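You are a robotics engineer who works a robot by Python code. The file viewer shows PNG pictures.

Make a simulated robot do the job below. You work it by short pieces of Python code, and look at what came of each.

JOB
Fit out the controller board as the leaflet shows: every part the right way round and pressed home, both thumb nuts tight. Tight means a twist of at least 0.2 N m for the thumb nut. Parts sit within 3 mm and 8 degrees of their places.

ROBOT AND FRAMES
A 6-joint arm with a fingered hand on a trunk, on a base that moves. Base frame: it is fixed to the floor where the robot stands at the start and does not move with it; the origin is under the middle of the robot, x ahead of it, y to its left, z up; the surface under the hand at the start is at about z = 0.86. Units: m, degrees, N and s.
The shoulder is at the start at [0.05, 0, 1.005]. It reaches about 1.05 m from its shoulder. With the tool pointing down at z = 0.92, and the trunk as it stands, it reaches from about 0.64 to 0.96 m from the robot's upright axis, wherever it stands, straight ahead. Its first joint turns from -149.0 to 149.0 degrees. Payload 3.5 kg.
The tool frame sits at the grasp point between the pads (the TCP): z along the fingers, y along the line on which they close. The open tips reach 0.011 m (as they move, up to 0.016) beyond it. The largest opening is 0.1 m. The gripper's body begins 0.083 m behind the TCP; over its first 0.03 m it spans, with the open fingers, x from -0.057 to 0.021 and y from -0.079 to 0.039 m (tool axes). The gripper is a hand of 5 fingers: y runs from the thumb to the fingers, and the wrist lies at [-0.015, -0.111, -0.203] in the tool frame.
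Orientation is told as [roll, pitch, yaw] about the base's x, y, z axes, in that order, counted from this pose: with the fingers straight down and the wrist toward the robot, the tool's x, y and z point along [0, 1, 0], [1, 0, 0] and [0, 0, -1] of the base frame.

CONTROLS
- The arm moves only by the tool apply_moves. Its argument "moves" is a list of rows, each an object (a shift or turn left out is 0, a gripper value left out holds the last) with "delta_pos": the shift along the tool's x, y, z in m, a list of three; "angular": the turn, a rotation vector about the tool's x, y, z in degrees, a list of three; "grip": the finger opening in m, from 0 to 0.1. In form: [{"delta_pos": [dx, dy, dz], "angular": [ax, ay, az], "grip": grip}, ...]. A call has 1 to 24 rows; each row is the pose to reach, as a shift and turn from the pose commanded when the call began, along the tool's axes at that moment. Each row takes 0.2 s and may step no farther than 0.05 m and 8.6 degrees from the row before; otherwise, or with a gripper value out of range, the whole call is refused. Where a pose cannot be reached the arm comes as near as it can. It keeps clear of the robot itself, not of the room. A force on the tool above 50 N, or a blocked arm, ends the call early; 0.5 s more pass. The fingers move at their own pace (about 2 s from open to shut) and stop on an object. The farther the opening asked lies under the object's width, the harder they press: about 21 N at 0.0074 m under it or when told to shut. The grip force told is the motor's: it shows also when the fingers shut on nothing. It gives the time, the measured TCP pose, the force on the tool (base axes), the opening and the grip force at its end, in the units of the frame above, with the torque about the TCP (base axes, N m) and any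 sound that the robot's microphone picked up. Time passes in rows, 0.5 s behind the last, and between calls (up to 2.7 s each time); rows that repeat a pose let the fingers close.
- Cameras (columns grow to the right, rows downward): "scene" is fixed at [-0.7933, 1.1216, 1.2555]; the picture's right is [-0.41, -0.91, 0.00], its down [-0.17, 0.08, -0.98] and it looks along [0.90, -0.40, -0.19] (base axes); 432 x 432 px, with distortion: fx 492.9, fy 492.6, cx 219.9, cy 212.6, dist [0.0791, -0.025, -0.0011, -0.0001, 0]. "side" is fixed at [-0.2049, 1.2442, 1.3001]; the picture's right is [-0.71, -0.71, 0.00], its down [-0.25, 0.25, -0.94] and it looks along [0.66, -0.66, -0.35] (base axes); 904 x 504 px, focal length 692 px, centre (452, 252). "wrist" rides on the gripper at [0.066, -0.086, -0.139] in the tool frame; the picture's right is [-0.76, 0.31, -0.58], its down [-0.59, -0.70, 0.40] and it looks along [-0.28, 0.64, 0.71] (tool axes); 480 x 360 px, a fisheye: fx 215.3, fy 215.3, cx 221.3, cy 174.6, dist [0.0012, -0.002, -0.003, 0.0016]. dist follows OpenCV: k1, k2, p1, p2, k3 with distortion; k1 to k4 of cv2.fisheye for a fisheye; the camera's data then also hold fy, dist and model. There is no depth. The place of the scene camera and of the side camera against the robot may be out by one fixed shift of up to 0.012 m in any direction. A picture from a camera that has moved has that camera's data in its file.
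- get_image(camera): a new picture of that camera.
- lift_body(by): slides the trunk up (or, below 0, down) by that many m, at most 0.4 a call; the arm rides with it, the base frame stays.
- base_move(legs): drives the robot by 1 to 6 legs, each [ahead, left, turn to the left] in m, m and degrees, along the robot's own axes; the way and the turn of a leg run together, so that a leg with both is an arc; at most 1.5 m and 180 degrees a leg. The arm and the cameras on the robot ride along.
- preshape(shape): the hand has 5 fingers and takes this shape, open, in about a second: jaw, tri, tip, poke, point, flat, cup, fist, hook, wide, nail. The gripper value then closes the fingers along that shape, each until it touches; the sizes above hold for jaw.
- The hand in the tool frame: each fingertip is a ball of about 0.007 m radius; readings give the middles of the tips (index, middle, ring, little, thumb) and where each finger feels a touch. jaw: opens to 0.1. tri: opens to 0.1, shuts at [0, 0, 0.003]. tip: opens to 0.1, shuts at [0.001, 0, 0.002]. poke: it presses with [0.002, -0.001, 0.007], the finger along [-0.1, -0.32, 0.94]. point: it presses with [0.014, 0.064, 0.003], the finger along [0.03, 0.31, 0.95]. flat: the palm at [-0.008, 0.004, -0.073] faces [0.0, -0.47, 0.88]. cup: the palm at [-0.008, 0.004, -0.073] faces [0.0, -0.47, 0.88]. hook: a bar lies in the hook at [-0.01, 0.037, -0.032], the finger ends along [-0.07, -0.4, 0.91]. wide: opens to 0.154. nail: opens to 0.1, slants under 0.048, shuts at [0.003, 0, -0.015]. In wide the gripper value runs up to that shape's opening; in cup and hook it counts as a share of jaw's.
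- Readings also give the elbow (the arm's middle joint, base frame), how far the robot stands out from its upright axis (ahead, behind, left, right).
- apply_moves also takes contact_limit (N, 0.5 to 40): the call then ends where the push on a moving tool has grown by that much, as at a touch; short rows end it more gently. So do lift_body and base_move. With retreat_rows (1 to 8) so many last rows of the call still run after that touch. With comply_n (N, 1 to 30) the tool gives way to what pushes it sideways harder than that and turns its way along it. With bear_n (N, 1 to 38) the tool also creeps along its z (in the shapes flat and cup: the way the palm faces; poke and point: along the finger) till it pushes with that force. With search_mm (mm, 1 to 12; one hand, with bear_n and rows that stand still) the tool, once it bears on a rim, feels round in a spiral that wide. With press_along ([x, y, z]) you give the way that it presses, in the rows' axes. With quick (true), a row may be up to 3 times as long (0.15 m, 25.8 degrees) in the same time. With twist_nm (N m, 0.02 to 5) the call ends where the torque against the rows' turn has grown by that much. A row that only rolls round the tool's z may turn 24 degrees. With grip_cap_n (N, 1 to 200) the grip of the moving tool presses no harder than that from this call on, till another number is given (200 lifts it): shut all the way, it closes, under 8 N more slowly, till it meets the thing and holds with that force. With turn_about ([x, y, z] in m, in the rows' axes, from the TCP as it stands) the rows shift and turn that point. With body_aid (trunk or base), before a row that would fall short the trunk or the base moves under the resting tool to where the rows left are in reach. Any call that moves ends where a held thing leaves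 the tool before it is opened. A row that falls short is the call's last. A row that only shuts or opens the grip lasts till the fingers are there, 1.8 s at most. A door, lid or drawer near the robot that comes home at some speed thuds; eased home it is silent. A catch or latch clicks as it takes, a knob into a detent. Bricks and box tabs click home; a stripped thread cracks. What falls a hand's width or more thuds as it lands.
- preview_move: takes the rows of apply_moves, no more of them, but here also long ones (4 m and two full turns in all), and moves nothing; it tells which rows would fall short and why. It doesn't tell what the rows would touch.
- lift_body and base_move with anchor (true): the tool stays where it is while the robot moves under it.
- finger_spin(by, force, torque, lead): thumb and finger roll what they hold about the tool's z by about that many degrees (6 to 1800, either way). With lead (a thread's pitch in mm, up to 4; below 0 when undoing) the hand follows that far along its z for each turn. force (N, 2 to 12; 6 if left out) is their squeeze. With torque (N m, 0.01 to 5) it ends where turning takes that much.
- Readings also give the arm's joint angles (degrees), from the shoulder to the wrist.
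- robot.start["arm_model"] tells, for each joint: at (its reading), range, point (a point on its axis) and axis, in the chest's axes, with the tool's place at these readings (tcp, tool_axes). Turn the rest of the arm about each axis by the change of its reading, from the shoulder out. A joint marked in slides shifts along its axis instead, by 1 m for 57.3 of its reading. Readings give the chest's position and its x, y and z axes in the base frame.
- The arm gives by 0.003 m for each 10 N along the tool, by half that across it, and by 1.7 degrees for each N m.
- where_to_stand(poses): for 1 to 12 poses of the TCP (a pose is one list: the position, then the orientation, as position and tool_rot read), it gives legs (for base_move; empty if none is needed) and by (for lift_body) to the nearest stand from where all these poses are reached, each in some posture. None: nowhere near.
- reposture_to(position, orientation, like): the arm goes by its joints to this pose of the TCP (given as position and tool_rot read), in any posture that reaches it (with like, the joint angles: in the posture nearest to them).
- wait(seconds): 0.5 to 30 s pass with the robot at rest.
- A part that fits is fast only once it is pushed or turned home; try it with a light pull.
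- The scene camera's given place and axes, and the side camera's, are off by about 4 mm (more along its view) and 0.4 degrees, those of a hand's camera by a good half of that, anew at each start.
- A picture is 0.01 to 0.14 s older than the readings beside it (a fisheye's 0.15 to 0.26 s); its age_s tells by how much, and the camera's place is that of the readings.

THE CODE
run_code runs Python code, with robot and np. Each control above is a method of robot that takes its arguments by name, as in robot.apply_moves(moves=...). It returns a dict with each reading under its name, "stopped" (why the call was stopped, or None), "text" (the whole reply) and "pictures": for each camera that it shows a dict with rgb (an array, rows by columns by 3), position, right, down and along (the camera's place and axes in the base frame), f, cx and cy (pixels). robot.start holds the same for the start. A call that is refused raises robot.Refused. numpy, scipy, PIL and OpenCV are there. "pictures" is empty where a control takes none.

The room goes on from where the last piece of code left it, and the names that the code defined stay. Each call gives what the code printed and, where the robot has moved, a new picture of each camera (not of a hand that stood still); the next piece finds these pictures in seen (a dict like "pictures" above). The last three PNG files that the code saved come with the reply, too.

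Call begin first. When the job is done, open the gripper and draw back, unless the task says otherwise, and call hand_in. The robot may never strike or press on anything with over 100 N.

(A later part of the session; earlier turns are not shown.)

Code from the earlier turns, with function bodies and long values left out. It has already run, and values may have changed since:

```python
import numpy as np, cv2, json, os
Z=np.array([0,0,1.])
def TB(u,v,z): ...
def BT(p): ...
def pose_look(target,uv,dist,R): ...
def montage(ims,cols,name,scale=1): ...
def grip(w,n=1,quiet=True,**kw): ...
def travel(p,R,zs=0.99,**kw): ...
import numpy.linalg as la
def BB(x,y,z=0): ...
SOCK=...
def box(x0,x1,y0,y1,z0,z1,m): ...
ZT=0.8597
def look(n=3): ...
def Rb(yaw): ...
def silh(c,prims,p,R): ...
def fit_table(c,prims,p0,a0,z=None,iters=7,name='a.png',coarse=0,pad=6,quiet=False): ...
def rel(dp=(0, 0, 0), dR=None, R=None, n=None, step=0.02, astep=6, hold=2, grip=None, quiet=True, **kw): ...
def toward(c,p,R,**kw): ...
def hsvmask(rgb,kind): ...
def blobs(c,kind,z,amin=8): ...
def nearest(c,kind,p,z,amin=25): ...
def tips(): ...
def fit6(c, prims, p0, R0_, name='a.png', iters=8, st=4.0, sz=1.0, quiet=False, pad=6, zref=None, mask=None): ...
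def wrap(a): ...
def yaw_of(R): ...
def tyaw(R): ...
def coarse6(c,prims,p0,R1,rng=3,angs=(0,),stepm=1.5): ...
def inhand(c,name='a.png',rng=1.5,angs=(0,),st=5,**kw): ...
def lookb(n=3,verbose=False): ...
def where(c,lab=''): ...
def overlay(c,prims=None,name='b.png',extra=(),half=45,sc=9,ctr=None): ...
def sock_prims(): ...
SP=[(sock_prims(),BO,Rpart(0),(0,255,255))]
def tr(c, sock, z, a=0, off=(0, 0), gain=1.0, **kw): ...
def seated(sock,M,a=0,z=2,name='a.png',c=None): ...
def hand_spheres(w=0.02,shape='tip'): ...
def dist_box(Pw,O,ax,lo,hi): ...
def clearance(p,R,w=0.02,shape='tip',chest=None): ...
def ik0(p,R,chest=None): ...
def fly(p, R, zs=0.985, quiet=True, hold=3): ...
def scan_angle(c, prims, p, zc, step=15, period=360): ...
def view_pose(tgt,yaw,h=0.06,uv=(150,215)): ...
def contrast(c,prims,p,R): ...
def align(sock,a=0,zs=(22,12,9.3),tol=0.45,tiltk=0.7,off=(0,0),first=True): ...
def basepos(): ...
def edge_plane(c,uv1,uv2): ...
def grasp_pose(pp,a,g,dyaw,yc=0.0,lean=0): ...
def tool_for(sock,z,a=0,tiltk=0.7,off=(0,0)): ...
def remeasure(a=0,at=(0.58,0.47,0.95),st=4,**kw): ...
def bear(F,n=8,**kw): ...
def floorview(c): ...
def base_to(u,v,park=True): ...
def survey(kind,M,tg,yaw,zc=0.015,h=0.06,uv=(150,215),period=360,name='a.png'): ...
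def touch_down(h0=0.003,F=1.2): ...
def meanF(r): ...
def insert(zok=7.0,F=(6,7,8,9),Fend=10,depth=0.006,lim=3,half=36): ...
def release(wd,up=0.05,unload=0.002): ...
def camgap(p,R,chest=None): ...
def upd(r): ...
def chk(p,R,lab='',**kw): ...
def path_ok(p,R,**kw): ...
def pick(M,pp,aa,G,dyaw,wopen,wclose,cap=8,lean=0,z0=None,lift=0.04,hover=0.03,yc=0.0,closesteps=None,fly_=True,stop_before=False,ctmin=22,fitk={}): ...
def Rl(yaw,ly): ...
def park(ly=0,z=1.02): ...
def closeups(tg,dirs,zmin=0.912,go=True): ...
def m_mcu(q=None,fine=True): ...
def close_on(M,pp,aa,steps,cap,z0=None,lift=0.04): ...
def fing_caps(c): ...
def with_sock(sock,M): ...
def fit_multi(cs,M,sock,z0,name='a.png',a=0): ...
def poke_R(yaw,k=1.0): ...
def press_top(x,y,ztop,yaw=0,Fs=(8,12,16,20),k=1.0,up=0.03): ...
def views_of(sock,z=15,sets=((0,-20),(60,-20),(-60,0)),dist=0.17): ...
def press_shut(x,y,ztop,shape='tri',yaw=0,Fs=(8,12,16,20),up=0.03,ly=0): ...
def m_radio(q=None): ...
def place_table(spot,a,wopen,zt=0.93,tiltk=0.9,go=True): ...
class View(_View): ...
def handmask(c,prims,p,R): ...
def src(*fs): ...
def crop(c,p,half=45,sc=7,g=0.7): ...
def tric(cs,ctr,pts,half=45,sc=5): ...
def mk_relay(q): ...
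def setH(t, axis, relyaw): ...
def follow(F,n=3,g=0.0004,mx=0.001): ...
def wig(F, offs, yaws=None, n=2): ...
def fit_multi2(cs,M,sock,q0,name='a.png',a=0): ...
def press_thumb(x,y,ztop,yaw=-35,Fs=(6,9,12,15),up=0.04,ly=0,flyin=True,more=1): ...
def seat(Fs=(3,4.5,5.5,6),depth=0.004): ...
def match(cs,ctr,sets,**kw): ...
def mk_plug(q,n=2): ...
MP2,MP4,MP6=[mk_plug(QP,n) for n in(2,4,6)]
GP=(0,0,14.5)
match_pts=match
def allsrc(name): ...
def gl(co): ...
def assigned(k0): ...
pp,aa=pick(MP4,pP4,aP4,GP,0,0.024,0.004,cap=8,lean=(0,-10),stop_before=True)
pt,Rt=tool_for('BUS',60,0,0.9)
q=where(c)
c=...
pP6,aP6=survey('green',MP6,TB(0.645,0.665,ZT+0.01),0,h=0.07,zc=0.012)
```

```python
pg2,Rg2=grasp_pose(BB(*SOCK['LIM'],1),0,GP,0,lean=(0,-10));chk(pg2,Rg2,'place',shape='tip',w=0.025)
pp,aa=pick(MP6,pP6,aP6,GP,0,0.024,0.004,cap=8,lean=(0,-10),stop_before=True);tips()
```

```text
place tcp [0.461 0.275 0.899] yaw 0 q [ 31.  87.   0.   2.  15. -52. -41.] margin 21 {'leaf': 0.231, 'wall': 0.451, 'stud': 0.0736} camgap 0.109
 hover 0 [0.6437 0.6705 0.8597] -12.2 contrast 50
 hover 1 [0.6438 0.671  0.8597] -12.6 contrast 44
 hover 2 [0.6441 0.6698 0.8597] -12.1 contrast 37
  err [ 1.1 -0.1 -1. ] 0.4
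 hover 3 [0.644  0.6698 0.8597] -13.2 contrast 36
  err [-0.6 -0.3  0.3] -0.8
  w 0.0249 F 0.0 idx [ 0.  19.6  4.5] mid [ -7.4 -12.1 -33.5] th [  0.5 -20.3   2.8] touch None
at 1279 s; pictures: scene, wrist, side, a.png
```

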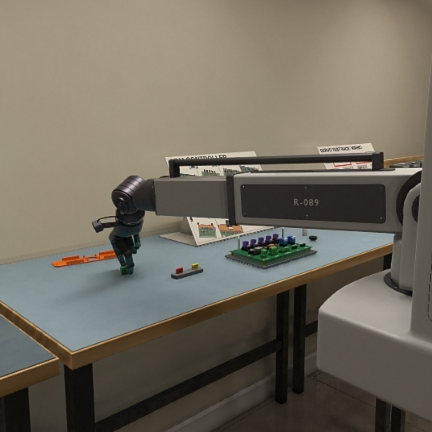

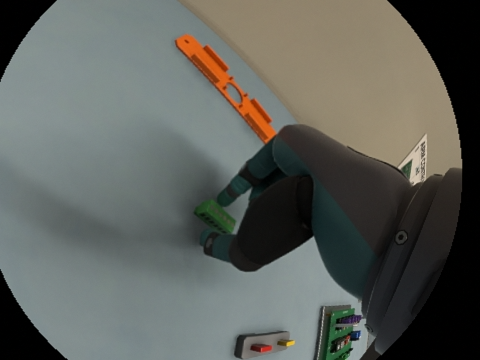

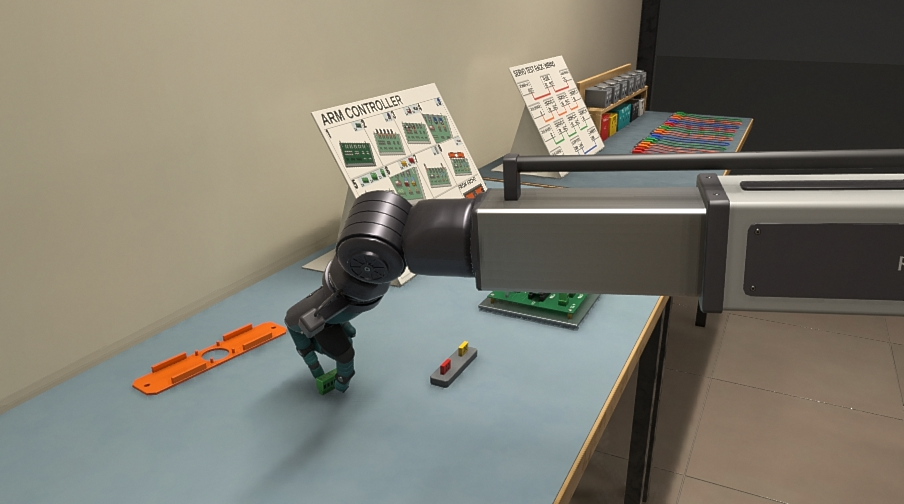

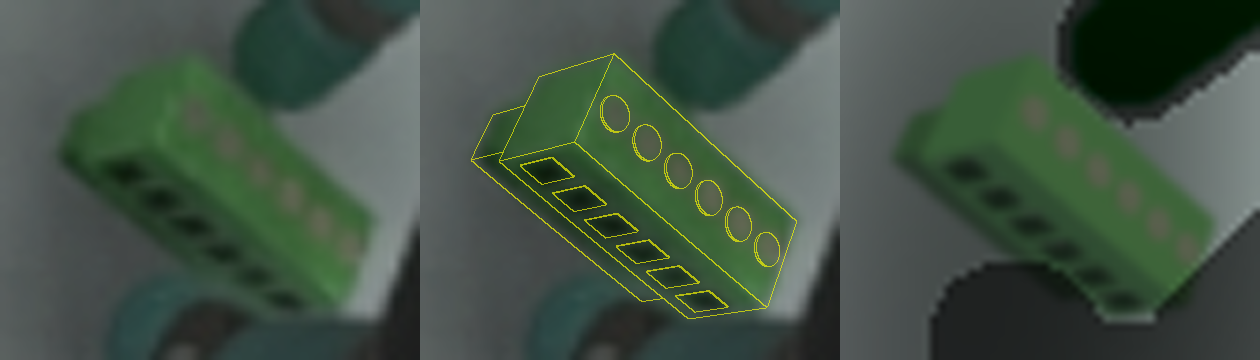

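```python
c=close_on(MP6,pp,aa,[0.013,0.004],8,lift=0.05)
pt,Rt=tool_for('LIM',60,0,0.9);fly(TB(0.58,0.72,0.95),Rt,zs=0.95)
for k in range(2):
    upd(robot.wait(seconds=1));tips();c=look(6);inhand(c,rng=1.5,st=4)
fly(TB(0.58,0.47,0.99),Rt,zs=0.99)
c=align('LIM',tiltk=0.9,zs=(28,15,11));tips();overlay(c,extra=SP,half=30,sc=10,name='b.png')
```

```text
w 0.0056 F 5.8 idx [ 0.8 10.5  2.1] mid [ -7.8 -15.8 -48.5] th [  0.2 -11.7   3.2] touch [[0.9, 4.4, 1.8], None, None, None, [1.3, -5.6, 3.3]]
fit6 in tool [ 3.3  0.6 16.8] axis in tool deg [-11.   -0.9] a -8.9 rel yaw -3.6 rms 3.0 sd [0.09 0.1  0.08 0.55 0.52 0.42]
  w 0.0058 F 6.0 idx [1.7 9.7 2.1] mid [ -8.8 -16.  -49.6] th [  0.9 -11.7   2.1] touch [[0.7, 6.4, 2.8], None, None, None, [1.1, -6.7, 3.2]]
fit6 in tool [ 3.9  1.1 16.7] axis in tool deg [-11.5  -2.1] a -9.7 rel yaw -2.8 rms 3.1 sd [0.07 0.06 0.07 0.3  0.3  0.24]
  w 0.0173 F 8.1 idx [ 1.1 11.1  1.6] mid [ -8.8 -16.  -49.6] th [  1.4 -11.3   3. ] touch [[0.1, 5.8, 1.9], None, None, None, [0.6, -5.3, 2.7]]
fit6 in tool [ 4.1  2.  16.6] axis in tool deg [-12.8  -1. ] a -0.9 rel yaw -2.0 rms 3.1 sd [0.07 0.05 0.07 0.27 0.26 0.22]
  w 0.0173 F 8.0 idx [ 1.1 11.1  1.6] mid [ -8.8 -16.  -49.6] th [  1.4 -11.3   3. ] touch [[1.1, 5.9, 1.8], None, None, None, [0.7, -5.9, 3.2]]
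fit6 in tool [ 4.2  2.  16.7] axis in tool deg [-13.   -0.9] a -0.8 rel yaw -2.0 rms 3.0 sd [0.07 0.05 0.07 0.28 0.26 0.23]
 part at [ -0.3  -45.49  28.19] a 0.0 tilt [ 0.4 -0.2]
 part at [  2.56 -44.58  14.6 ] a 0.0 tilt [ 0.4 -0.2]
 part at [  2.33 -42.85  10.85] a 0.0 tilt [ 0.4 -0.2]
 part at [  2.24 -43.86  11.24] a 0.0 tilt [ 0.4 -0.2]
  w 0.0171 F 8.0 idx [ 1.1 11.1  1.6] mid [ -8.8 -16.  -49.6] th [  0.2 -11.4   3.2] touch [[0.7, 6.8, 2.1], None, None, None, [0.9, -5.8, 3.0]]
at 1299 s; pictures: scene, wrist, side, c.png, a.png, b.png
```

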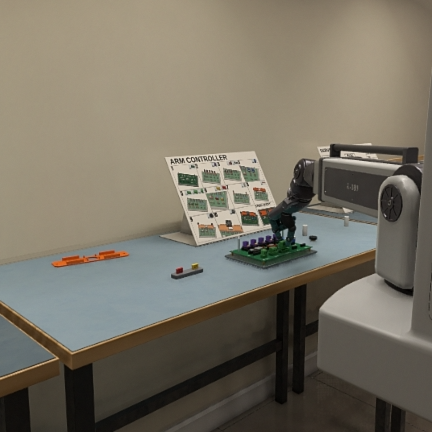

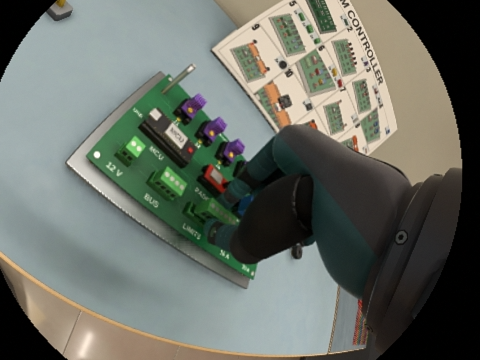

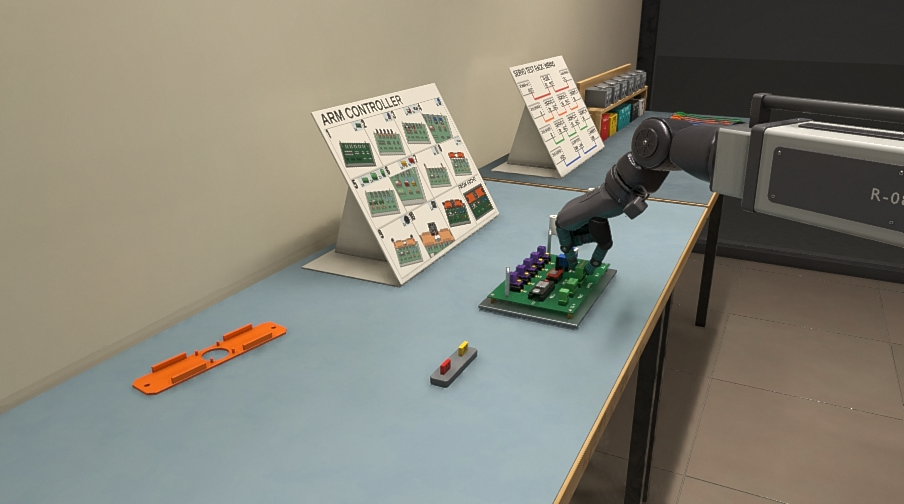

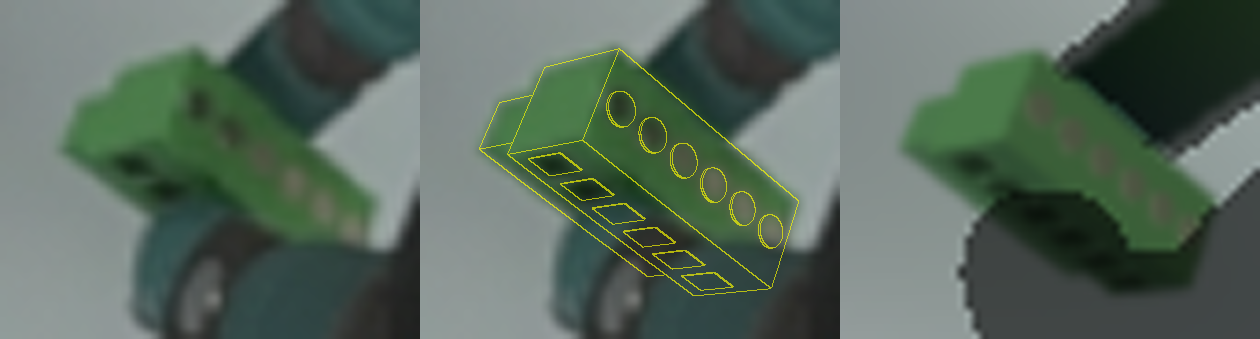

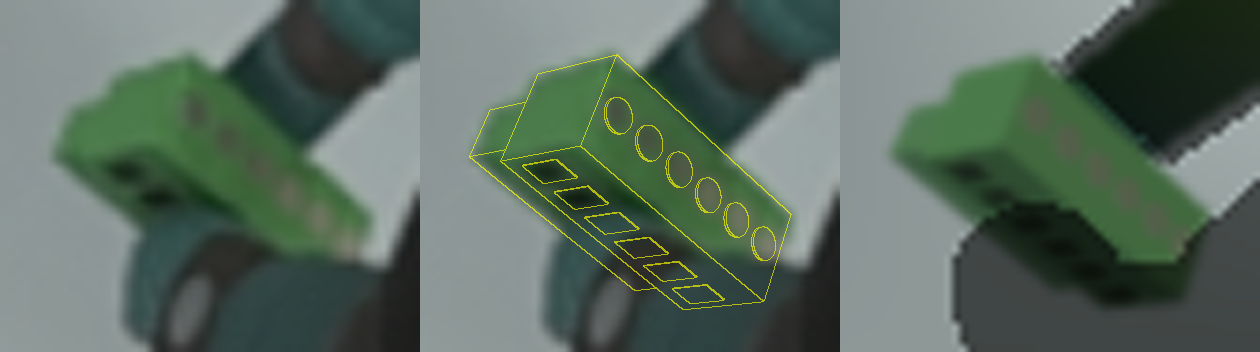

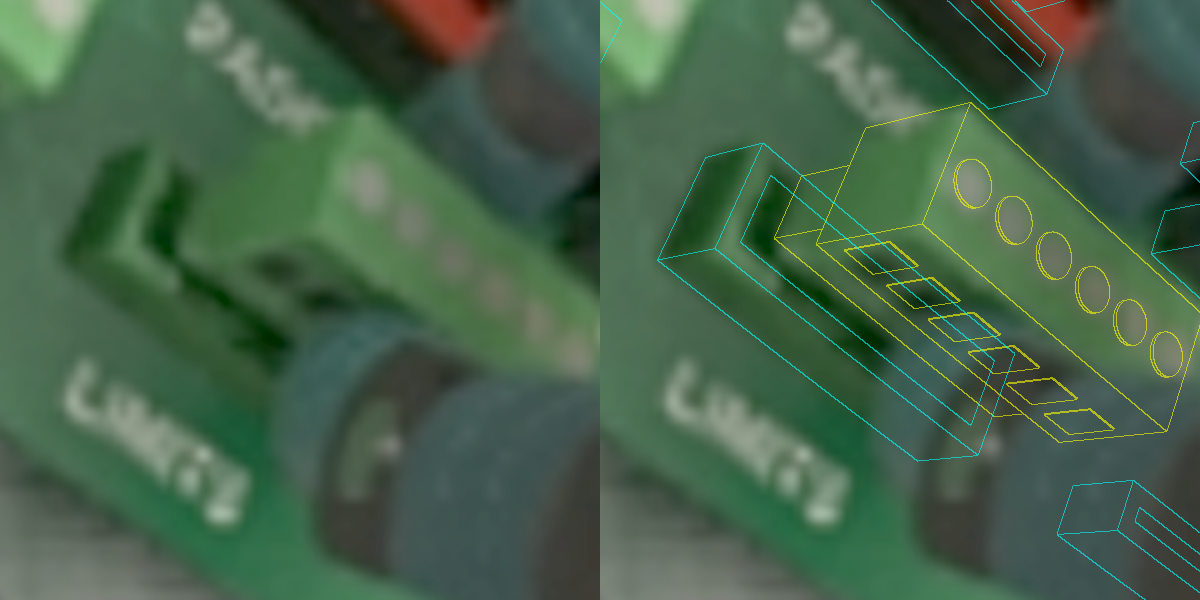

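```python
snap=seat(Fs=(3,4.5,5.5,6,6.5),depth=0.006);print(snap);tips();c=lookb(6);overlay(c,extra=SP,half=30,sc=10)
```

```text
time_s=1300.7 position=[0.3461, 0.408, 0.904] tool_rot=[-12.8, 0.7, 16.9] wrist_force=[1.3, 0.3, 0.9] ft_torque=[-0.01, -0.03, 0.02] width=0.0104 grasp_force=7.4 joint angles=[29.2, 87.8, 0.0, 1.8, 9.6, -50.7, -36.4] STOPPED:stopped in row 7: the force on the tool changed by as much as was asked; the commanded pose now lies on the row's line, as far along as the tool got | touch: [[0.0009, 0.0074, 0.0028], -, -, -, [0.0009, -0.005, 0.0023]] | joints allow a turn about the tool's z of: [160.0, -120.0] | stopped in row 7: the force on the tool changed by as much as was asked; the commanded pose now lies on the row's line, as far along as the tool got
touch part at [  1.81 -44.16   6.42] a 0.1 tilt [ 0.4 -0.2]
F 3 part at [  1.97 -44.1    5.78] a 0.0 tilt [ 0.4 -0.2]
    force [0.8 1.  2.6]
   HEARD at 1306.2 ['heard: snap']
F 4.5 part at [  1.8  -43.13  -0.45] a -0.0 tilt [ 0.4 -0.4]
True
  w 0.0165 F 7.8 idx [ 1.1 11.1  1.6] mid [ -8.8 -16.  -49.6] th [  0.1 -11.4   2.9] touch [[0.5, 6.9, 1.6], None, None, None, [0.6, -4.7, 3.5]]
at 1306 s; pictures: scene, wrist, side, b.png
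```

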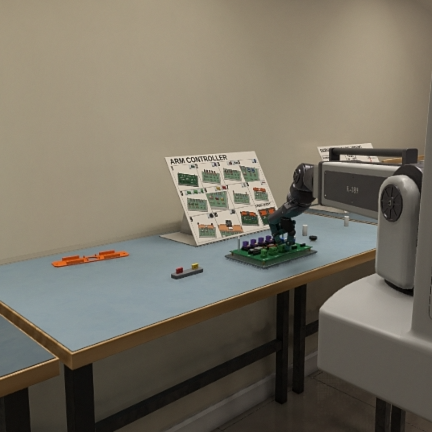

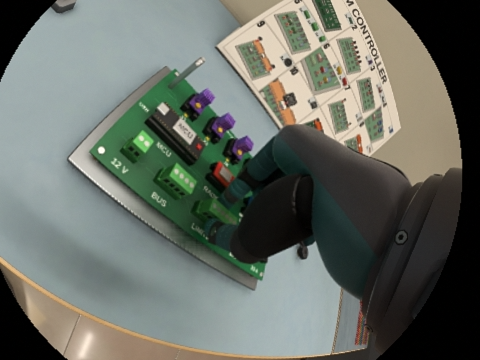

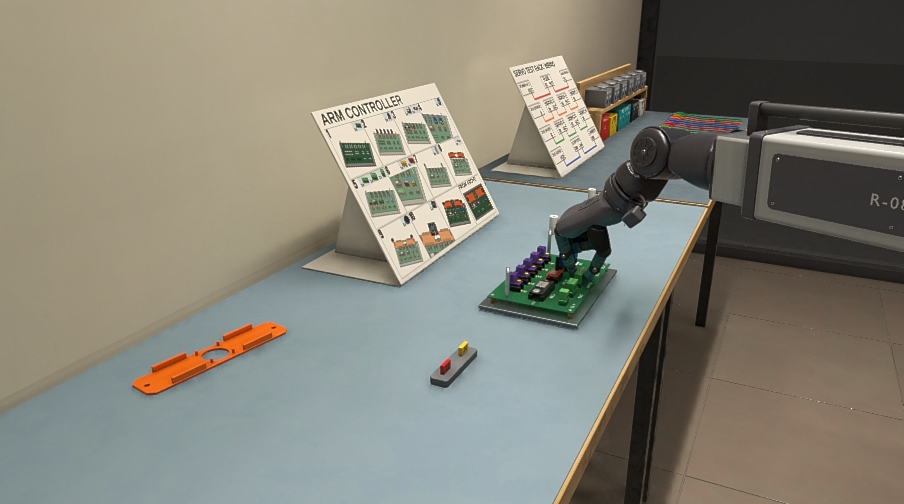

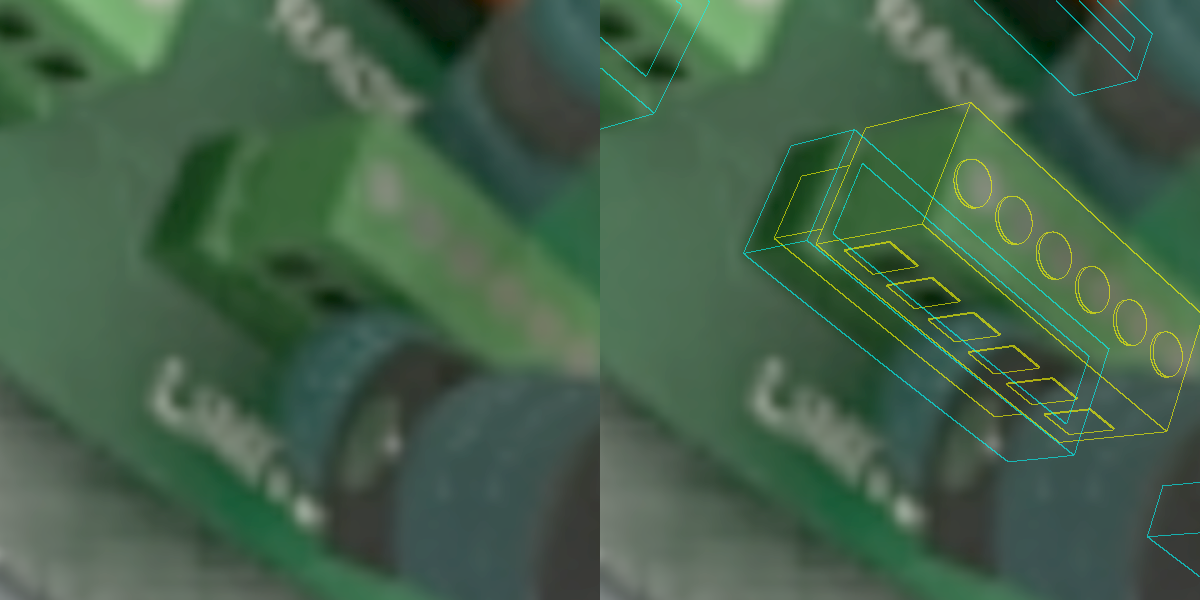

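```python
r=wig(6,[(0,0)],n=6)
release(0.021,up=0.06)
x,y=-40,-44;cs=[]
for yw,ly in((-30,0),(10,0),(50,-15)):
    R=Rl(yw,ly);p=pose_look(BB(x,y,15),(130,200),0.17,R);p[2]=max(p[2],0.952);chk(p,R,shape='tip',w=0.02)
    if ik0(p,R)[1]>3 and camgap(p,R)[0]>0.08: fly(p,R,zs=0.97);cs.append(lookb(4))
for s,M,n in(('12V',MP2,'a.png'),('BUS',MP4,'b.png'),('LIM',MP6,'c.png')): fit_multi2(cs,M,s,[0,0,0.8,0,0,0],name=n)
```

```text
w 0.0226 F 0.1 idx [ 1.5 13.1  2.4] mid [ -8.8 -16.  -49.6] th [ -0.3 -12.6   3.4] touch None
 tcp [0.447 0.25  0.952] yaw -30 q [ 31.  93.   0.   2.   2. -56.  -3.] margin 18 {'leaf': 0.264, 'wall': 0.465, 'stud': 0.0913} camgap 0.11
 tcp [0.494 0.257 0.952] yaw 10 q [ 34.  93.   0.   6.  28. -68. -51.] margin 45 {'leaf': 0.219, 'wall': 0.412, 'stud': 0.0727} camgap 0.1
 tcp [0.519 0.298 0.952] yaw 50 q [ 32.  93.   0.   7.  36. -76. -92.] margin 39 {'leaf': 0.202, 'wall': 0.39, 'stud': 0.0557} camgap 0.09
12V offset [0.05 0.08] z 0.95 rot [ 0.4 -0.3 -0.6] rms 4.6 sd [0.07 0.08 0.08 0.25 0.19 0.24]
BUS offset [0.15 0.08] z 0.89 rot [ 0.2 -0.4  0.3] rms 5.7 sd [0.07 0.06 0.07 0.16 0.19 0.15]
LIM offset [0.25 0.06] z 0.95 rot [ 0.2 -0.5  0.3] rms 6.6 sd [0.07 0.07 0.08 0.2  0.21 0.13]
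at 1324 s; pictures: scene, wrist, side, a.png, b.png, c.png
```

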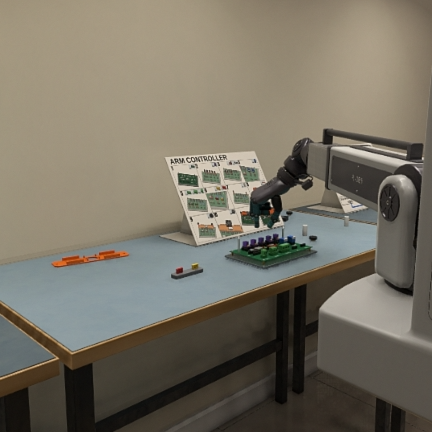

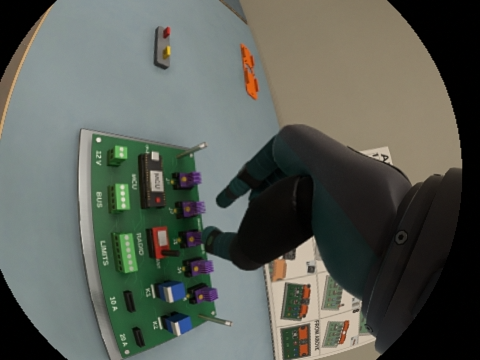

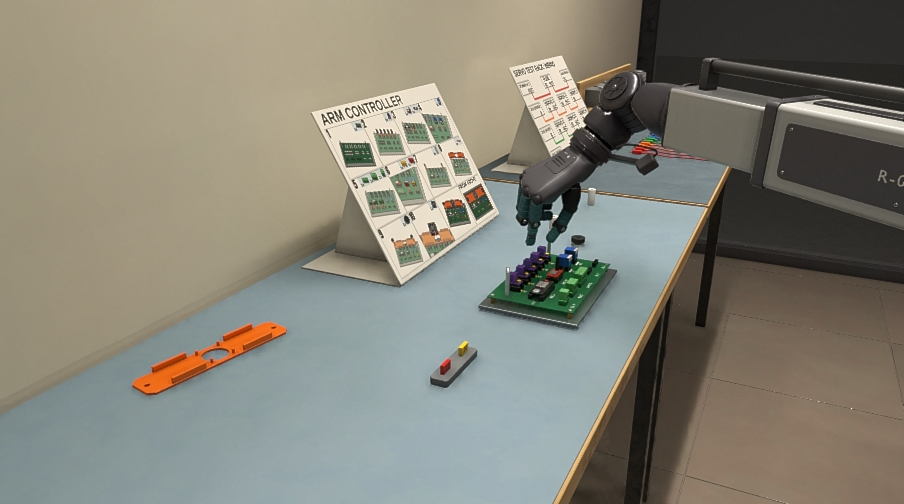

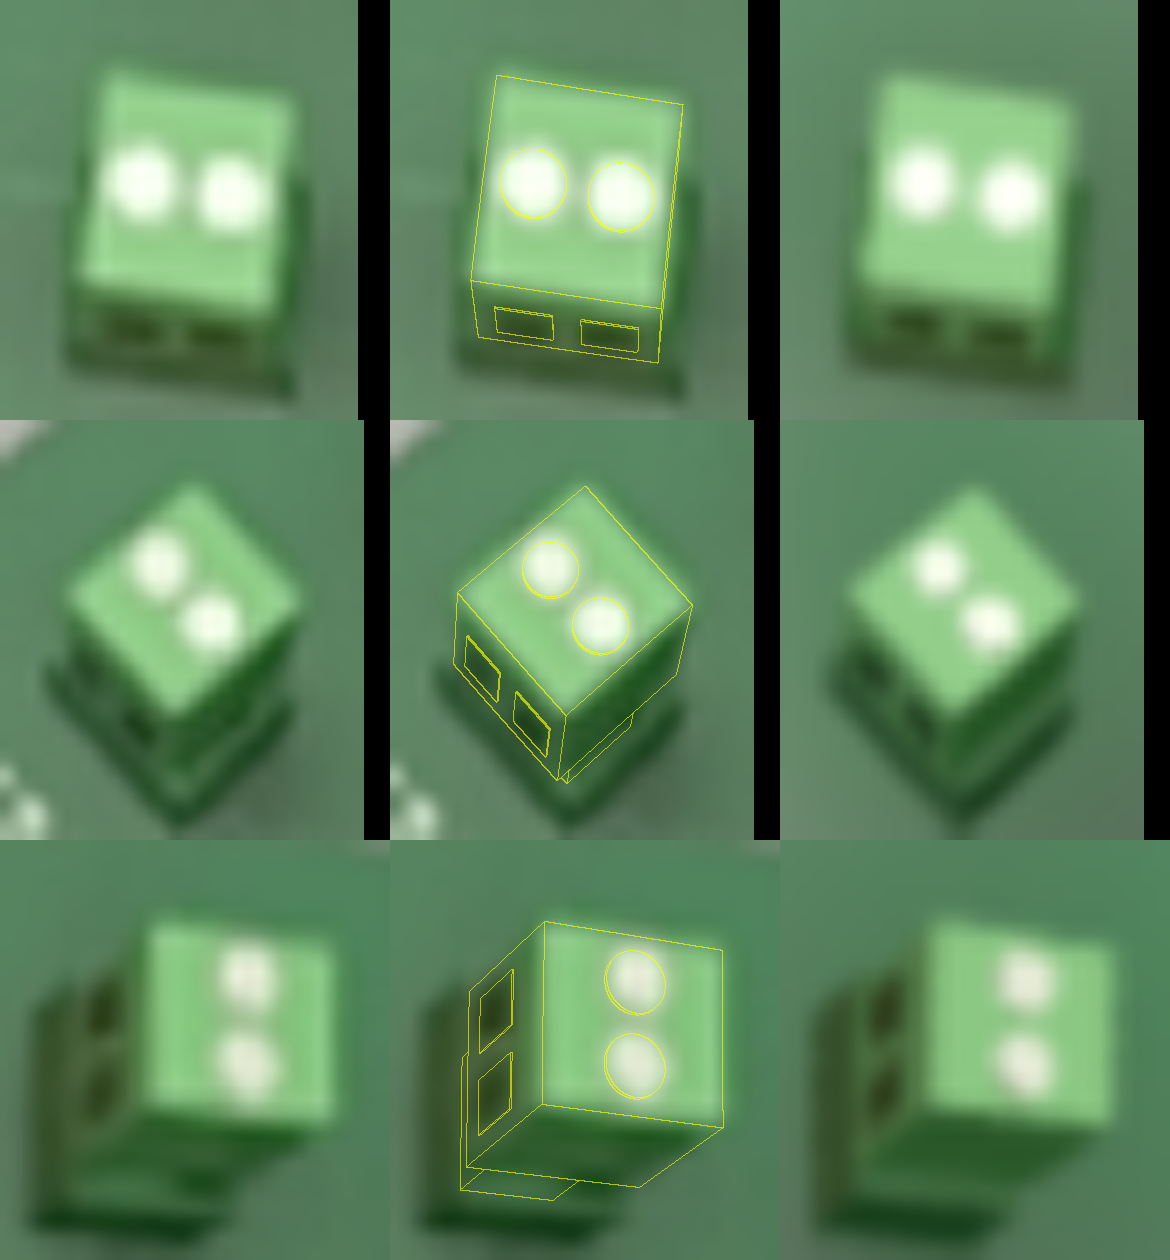

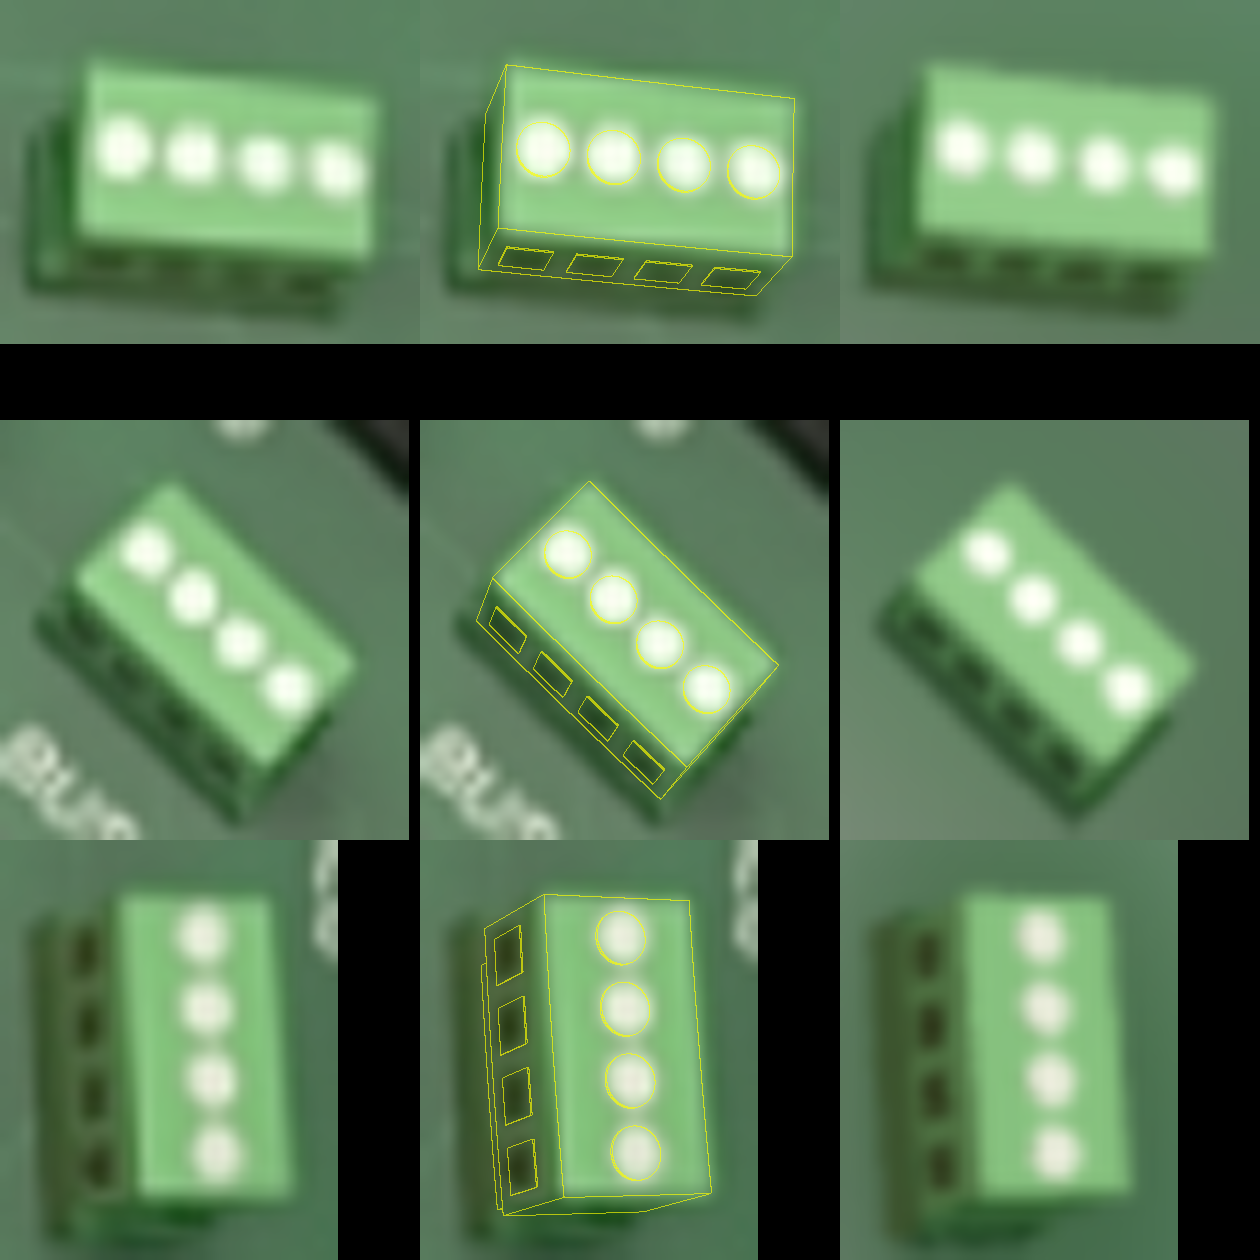

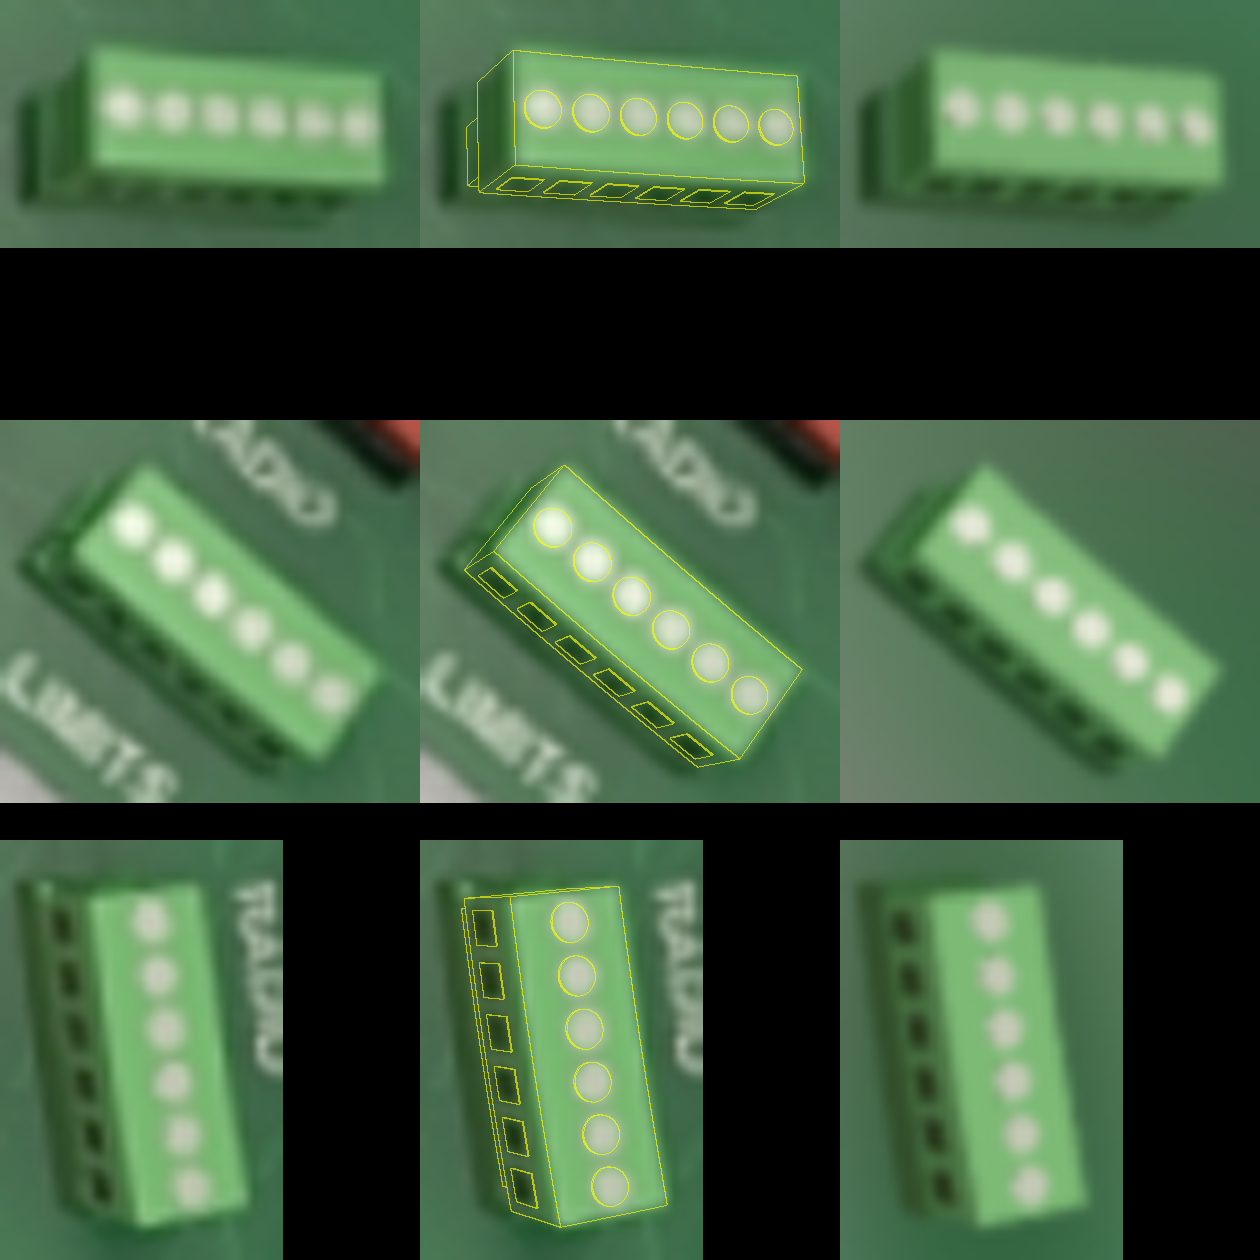

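```python
park();upd(robot.preshape(shape='fist'))
pv,Rv=view_pose(TB(0.54,0.565,ZT+0.015),-10,0.09,uv=(130,215));chk(pv,Rv,shape='fist');fly(pv,Rv)
c0=look()
pr,d_=nearest(c0,'red',TB(0.54,0.595,ZT),ZT+0.02,amin=10);print(BT(pr),d_)
py,d_=nearest(c0,'yellow',TB(0.54,0.535,ZT),ZT+0.02,amin=10);print(BT(py),d_)
fm=(pr+py)/2
montage([crop(c0,fm,half=80,sc=5)],1,'a.png')
pl=closeups(fm,[(0.75,0.0,-0.6),(0.3,-0.7,-0.6),(0.3,0.7,-0.6),(-0.6,-0.4,-0.7)],zmin=0.912)
```

```text
tcp [0.544 0.507 0.95 ] yaw -10 q [  5.  93.   0.   2.  -3. -56.   5.] margin 25 {'leaf': 0.212, 'wall': 0.367, 'stud': 0.1089} camgap 0.11
[0.534  0.5877 0.8797] 0.009460711584291874
[0.5343 0.5385 0.8797] 0.006722813588603945
plan [0.6499 0.5983 0.9373] [-59.  -6.  91.] dist 0.08 [ 0.69  0.01 -0.73] [[ 42. 197.]] [   2.   81.    0.    4.   66.  -30. -139.]
   stud 0.15 leaf 0.225 camgap 0.11
plan [0.5932 0.4583 0.9404] [-58. -10.  16.] dist 0.08 [ 0.27 -0.63 -0.73] [[ 42. 189.]] [ -8.  81.   0.   5. -75. -53.  27.]
   stud 0.087 leaf 0.158 camgap 0.11
plan [0.6549 0.612  0.9387] [-59.  -8. 114.] dist 0.081 [ 0.28  0.63 -0.72] [[65. 84.]] [   8.   82.    0.    7.   73.  -57. -151.]
   stud 0.09 leaf 0.226 camgap 0.11
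plan [0.4912 0.4477 0.9321] [-61.  -0. -40.] dist 0.081 [-0.51 -0.47 -0.72] [[ 42. 200.]] [  -7.   83.    0.   11.  -63. -108.   34.]
   stud 0.053 leaf 0.188 camgap 0.11
at 1332 s; pictures: scene, wrist, side, a.png
```

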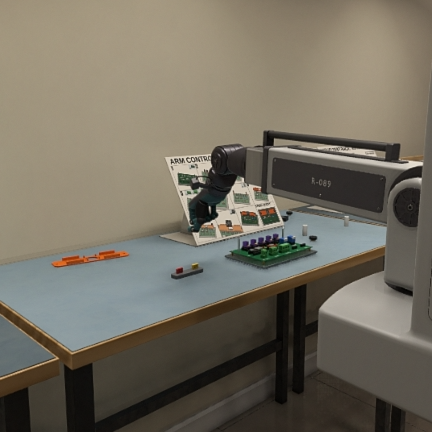

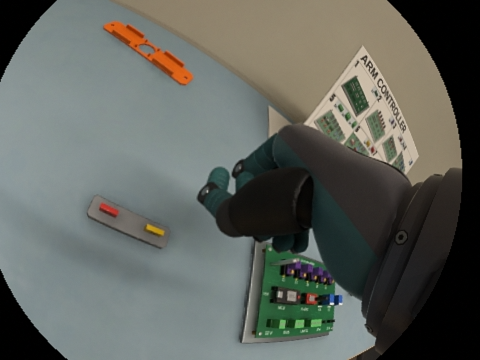

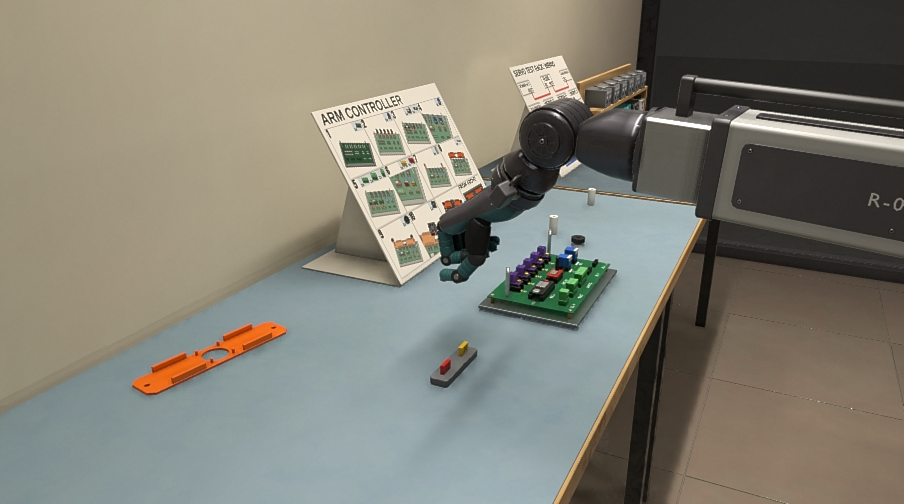

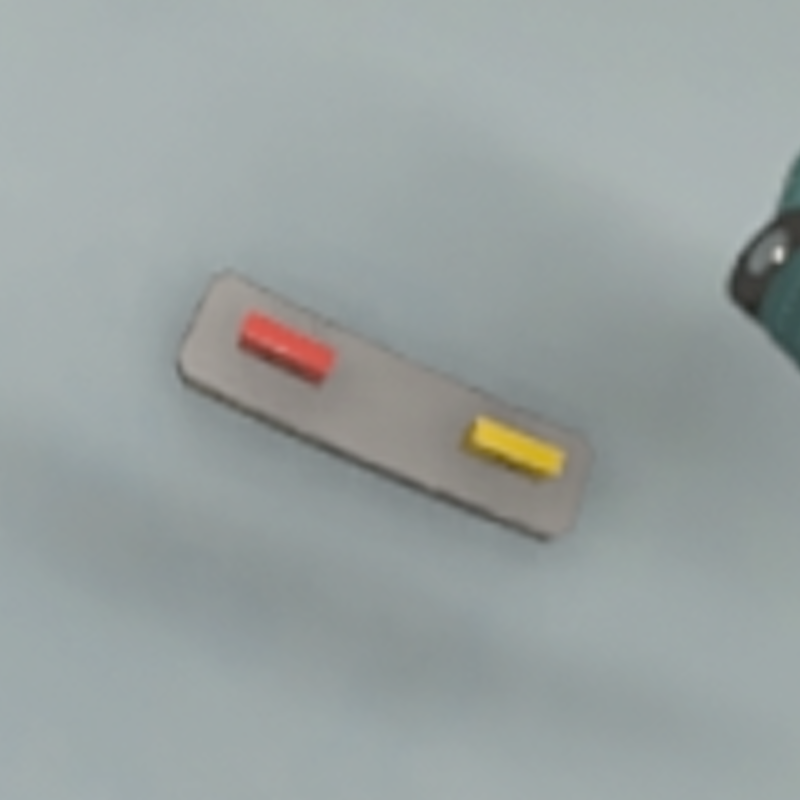

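```python
cf=[]
for i in (3,1):
    p,R,ok=pl[i];assert ok;r=travel(p,R,zs=0.97,quiet=True);assert not r['stopped'];cf.append(look(6))
travel(TB(0.6,0.58,1.0),Rb(0),zs=0.97,quiet=True)
p,R,ok=pl[0];r=travel(p,R,zs=0.96,quiet=True);assert not r['stopped'];cf.append(look(6))
montage([crop(c,t_-0.004*Z,half=45,sc=5) for t_ in(pr,py) for c in cf],3,'a.png')
```

```text
at 1349 s; pictures: scene, wrist, side, a.png
```

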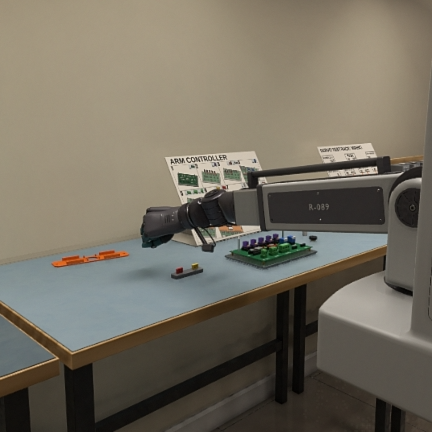

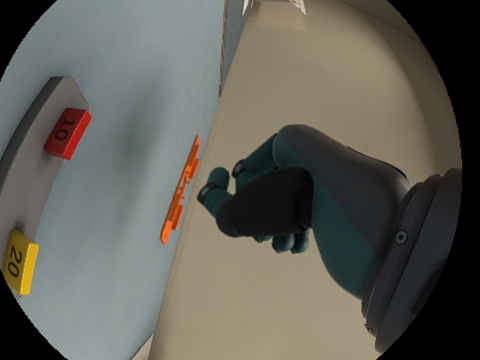

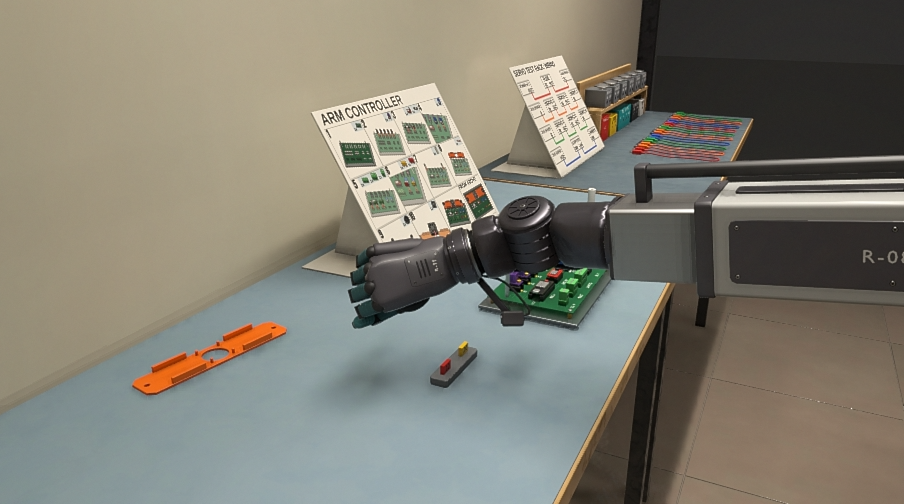

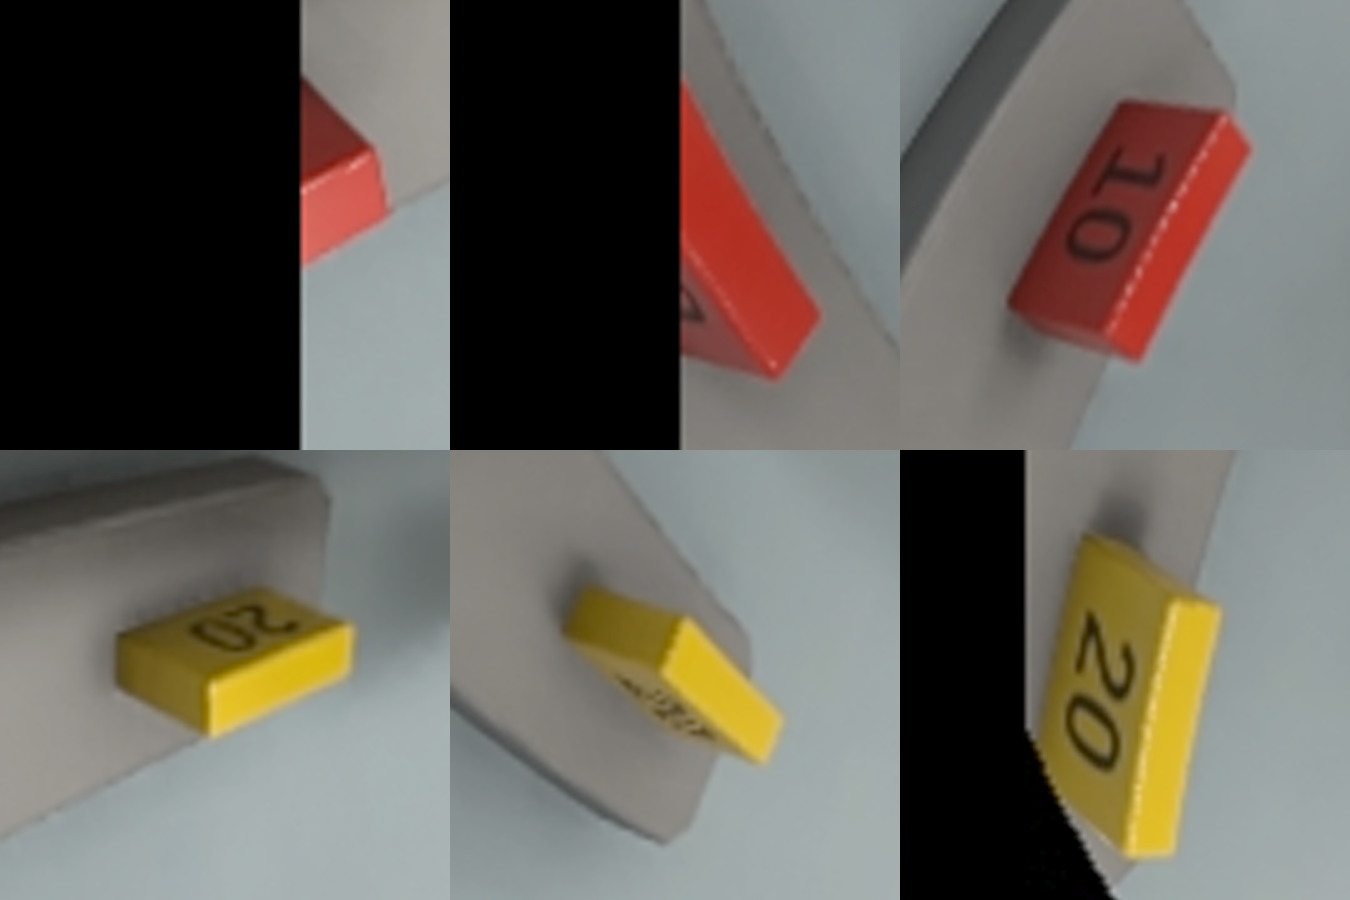

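```python
ctr=py-0.004*Z
match_pts(cf,ctr,[[(208,230),(350,172),(352,217),(212,287)],[(238,168),(335,270),(315,316),(212,222)],[(272,148),(322,155),(273,404),(228,407)]])
match_pts(cf,ctr,[[(118,184),(118,232)],[(137,136),(113,180)],[(185,83),None]])
```

```text
((350, 172), (335, 270), (273, 404)) [537.5 526.8  20.8] 0.57
((208, 230), (238, 168), (322, 155)) [537.4 546.1  21. ] 0.6
((212, 287), (212, 222), (272, 148)) [532.4 545.8  20.9] 0.67
((352, 217), (315, 316), (228, 407)) [532.8 526.4  20.8] 0.76
((118, 184), (113, 180), None) [534.1 540.2   2.8] 0.04
((118, 184), (137, 136), None) [537.  544.9   8. ] 0.25
((118, 232), (113, 180), None) [532.6 544.8   7.9] 0.35
((118, 232), (137, 136), None) [535.5 548.9  12.5] 0.52
((118, 232), (113, 180), (185, 83)) [532.8 545.8   8.8] 0.64
at 1349 s; pictures: none, as the robot has not moved
```

```python
MF0=[box(-9.55,9.55,-2.5,2.5,6.3,18.85,0)]
MF=MF0+[box(-7.2,-2,-.4,.4,0,6.3,1),box(2,7.2,-.4,.4,0,6.3,1)]
ZF=ZT+0.002
pF1,aF1=fit_table(c0,MF0,pr,0,z=ZF,coarse=2,name='b.png')
pF2,aF2=fit_table(c0,MF0,py,0,z=ZF,coarse=2,name='c.png')
travel(TB(0.58,0.58,1.0),Rb(0),zs=0.97,quiet=True)
upd(robot.preshape(shape='tip'));grip(0.016,1,grip_cap_n=8)
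GF=(0,0,17.5)
pg,Rg=grasp_pose(pF1,aF1,GF,0,lean=(0,-10));chk(pg,Rg,'pick',shape='tip',w=0.016)
for s in('10A','20A'):
    pg2,Rg2=grasp_pose(BB(*SOCK[s],2),0,GF,0,lean=(0,-10));chk(pg2,Rg2,'place',shape='tip',w=0.016)
```

```text
fit [0.5348 0.5877 0.8617] a 0.8 rms 6.0 sd [0.07 0.09 0.6 ] in tool mm [ 76.9 -23.3  87.7]
fit [0.5349 0.5375 0.8617] a 0.7 rms 5.8 sd [0.07 0.11 0.56] in tool mm [ 27.6 -14.1  87.6]
pick tcp [0.535 0.587 0.882] yaw 1 q [ -6.  85.   0.   2. -13. -49.   6.] margin 19 {'leaf': 0.243, 'wall': 0.377, 'stud': 0.1767} camgap 0.11
place tcp [0.461 0.229 0.903] yaw 0 q [ 35.  88.   0.   3.  18. -53. -46.] margin 34 {'leaf': 0.231, 'wall': 0.451, 'stud': 0.0504} camgap 0.108
place tcp [0.461 0.191 0.903] yaw 0 q [ 38.  88.   0.   5.  20. -54. -49.] margin 48 {'leaf': 0.229, 'wall': 0.451, 'stud': 0.0421} camgap 0.107
at 1358 s; pictures: scene, wrist, side, b.png, c.png
```

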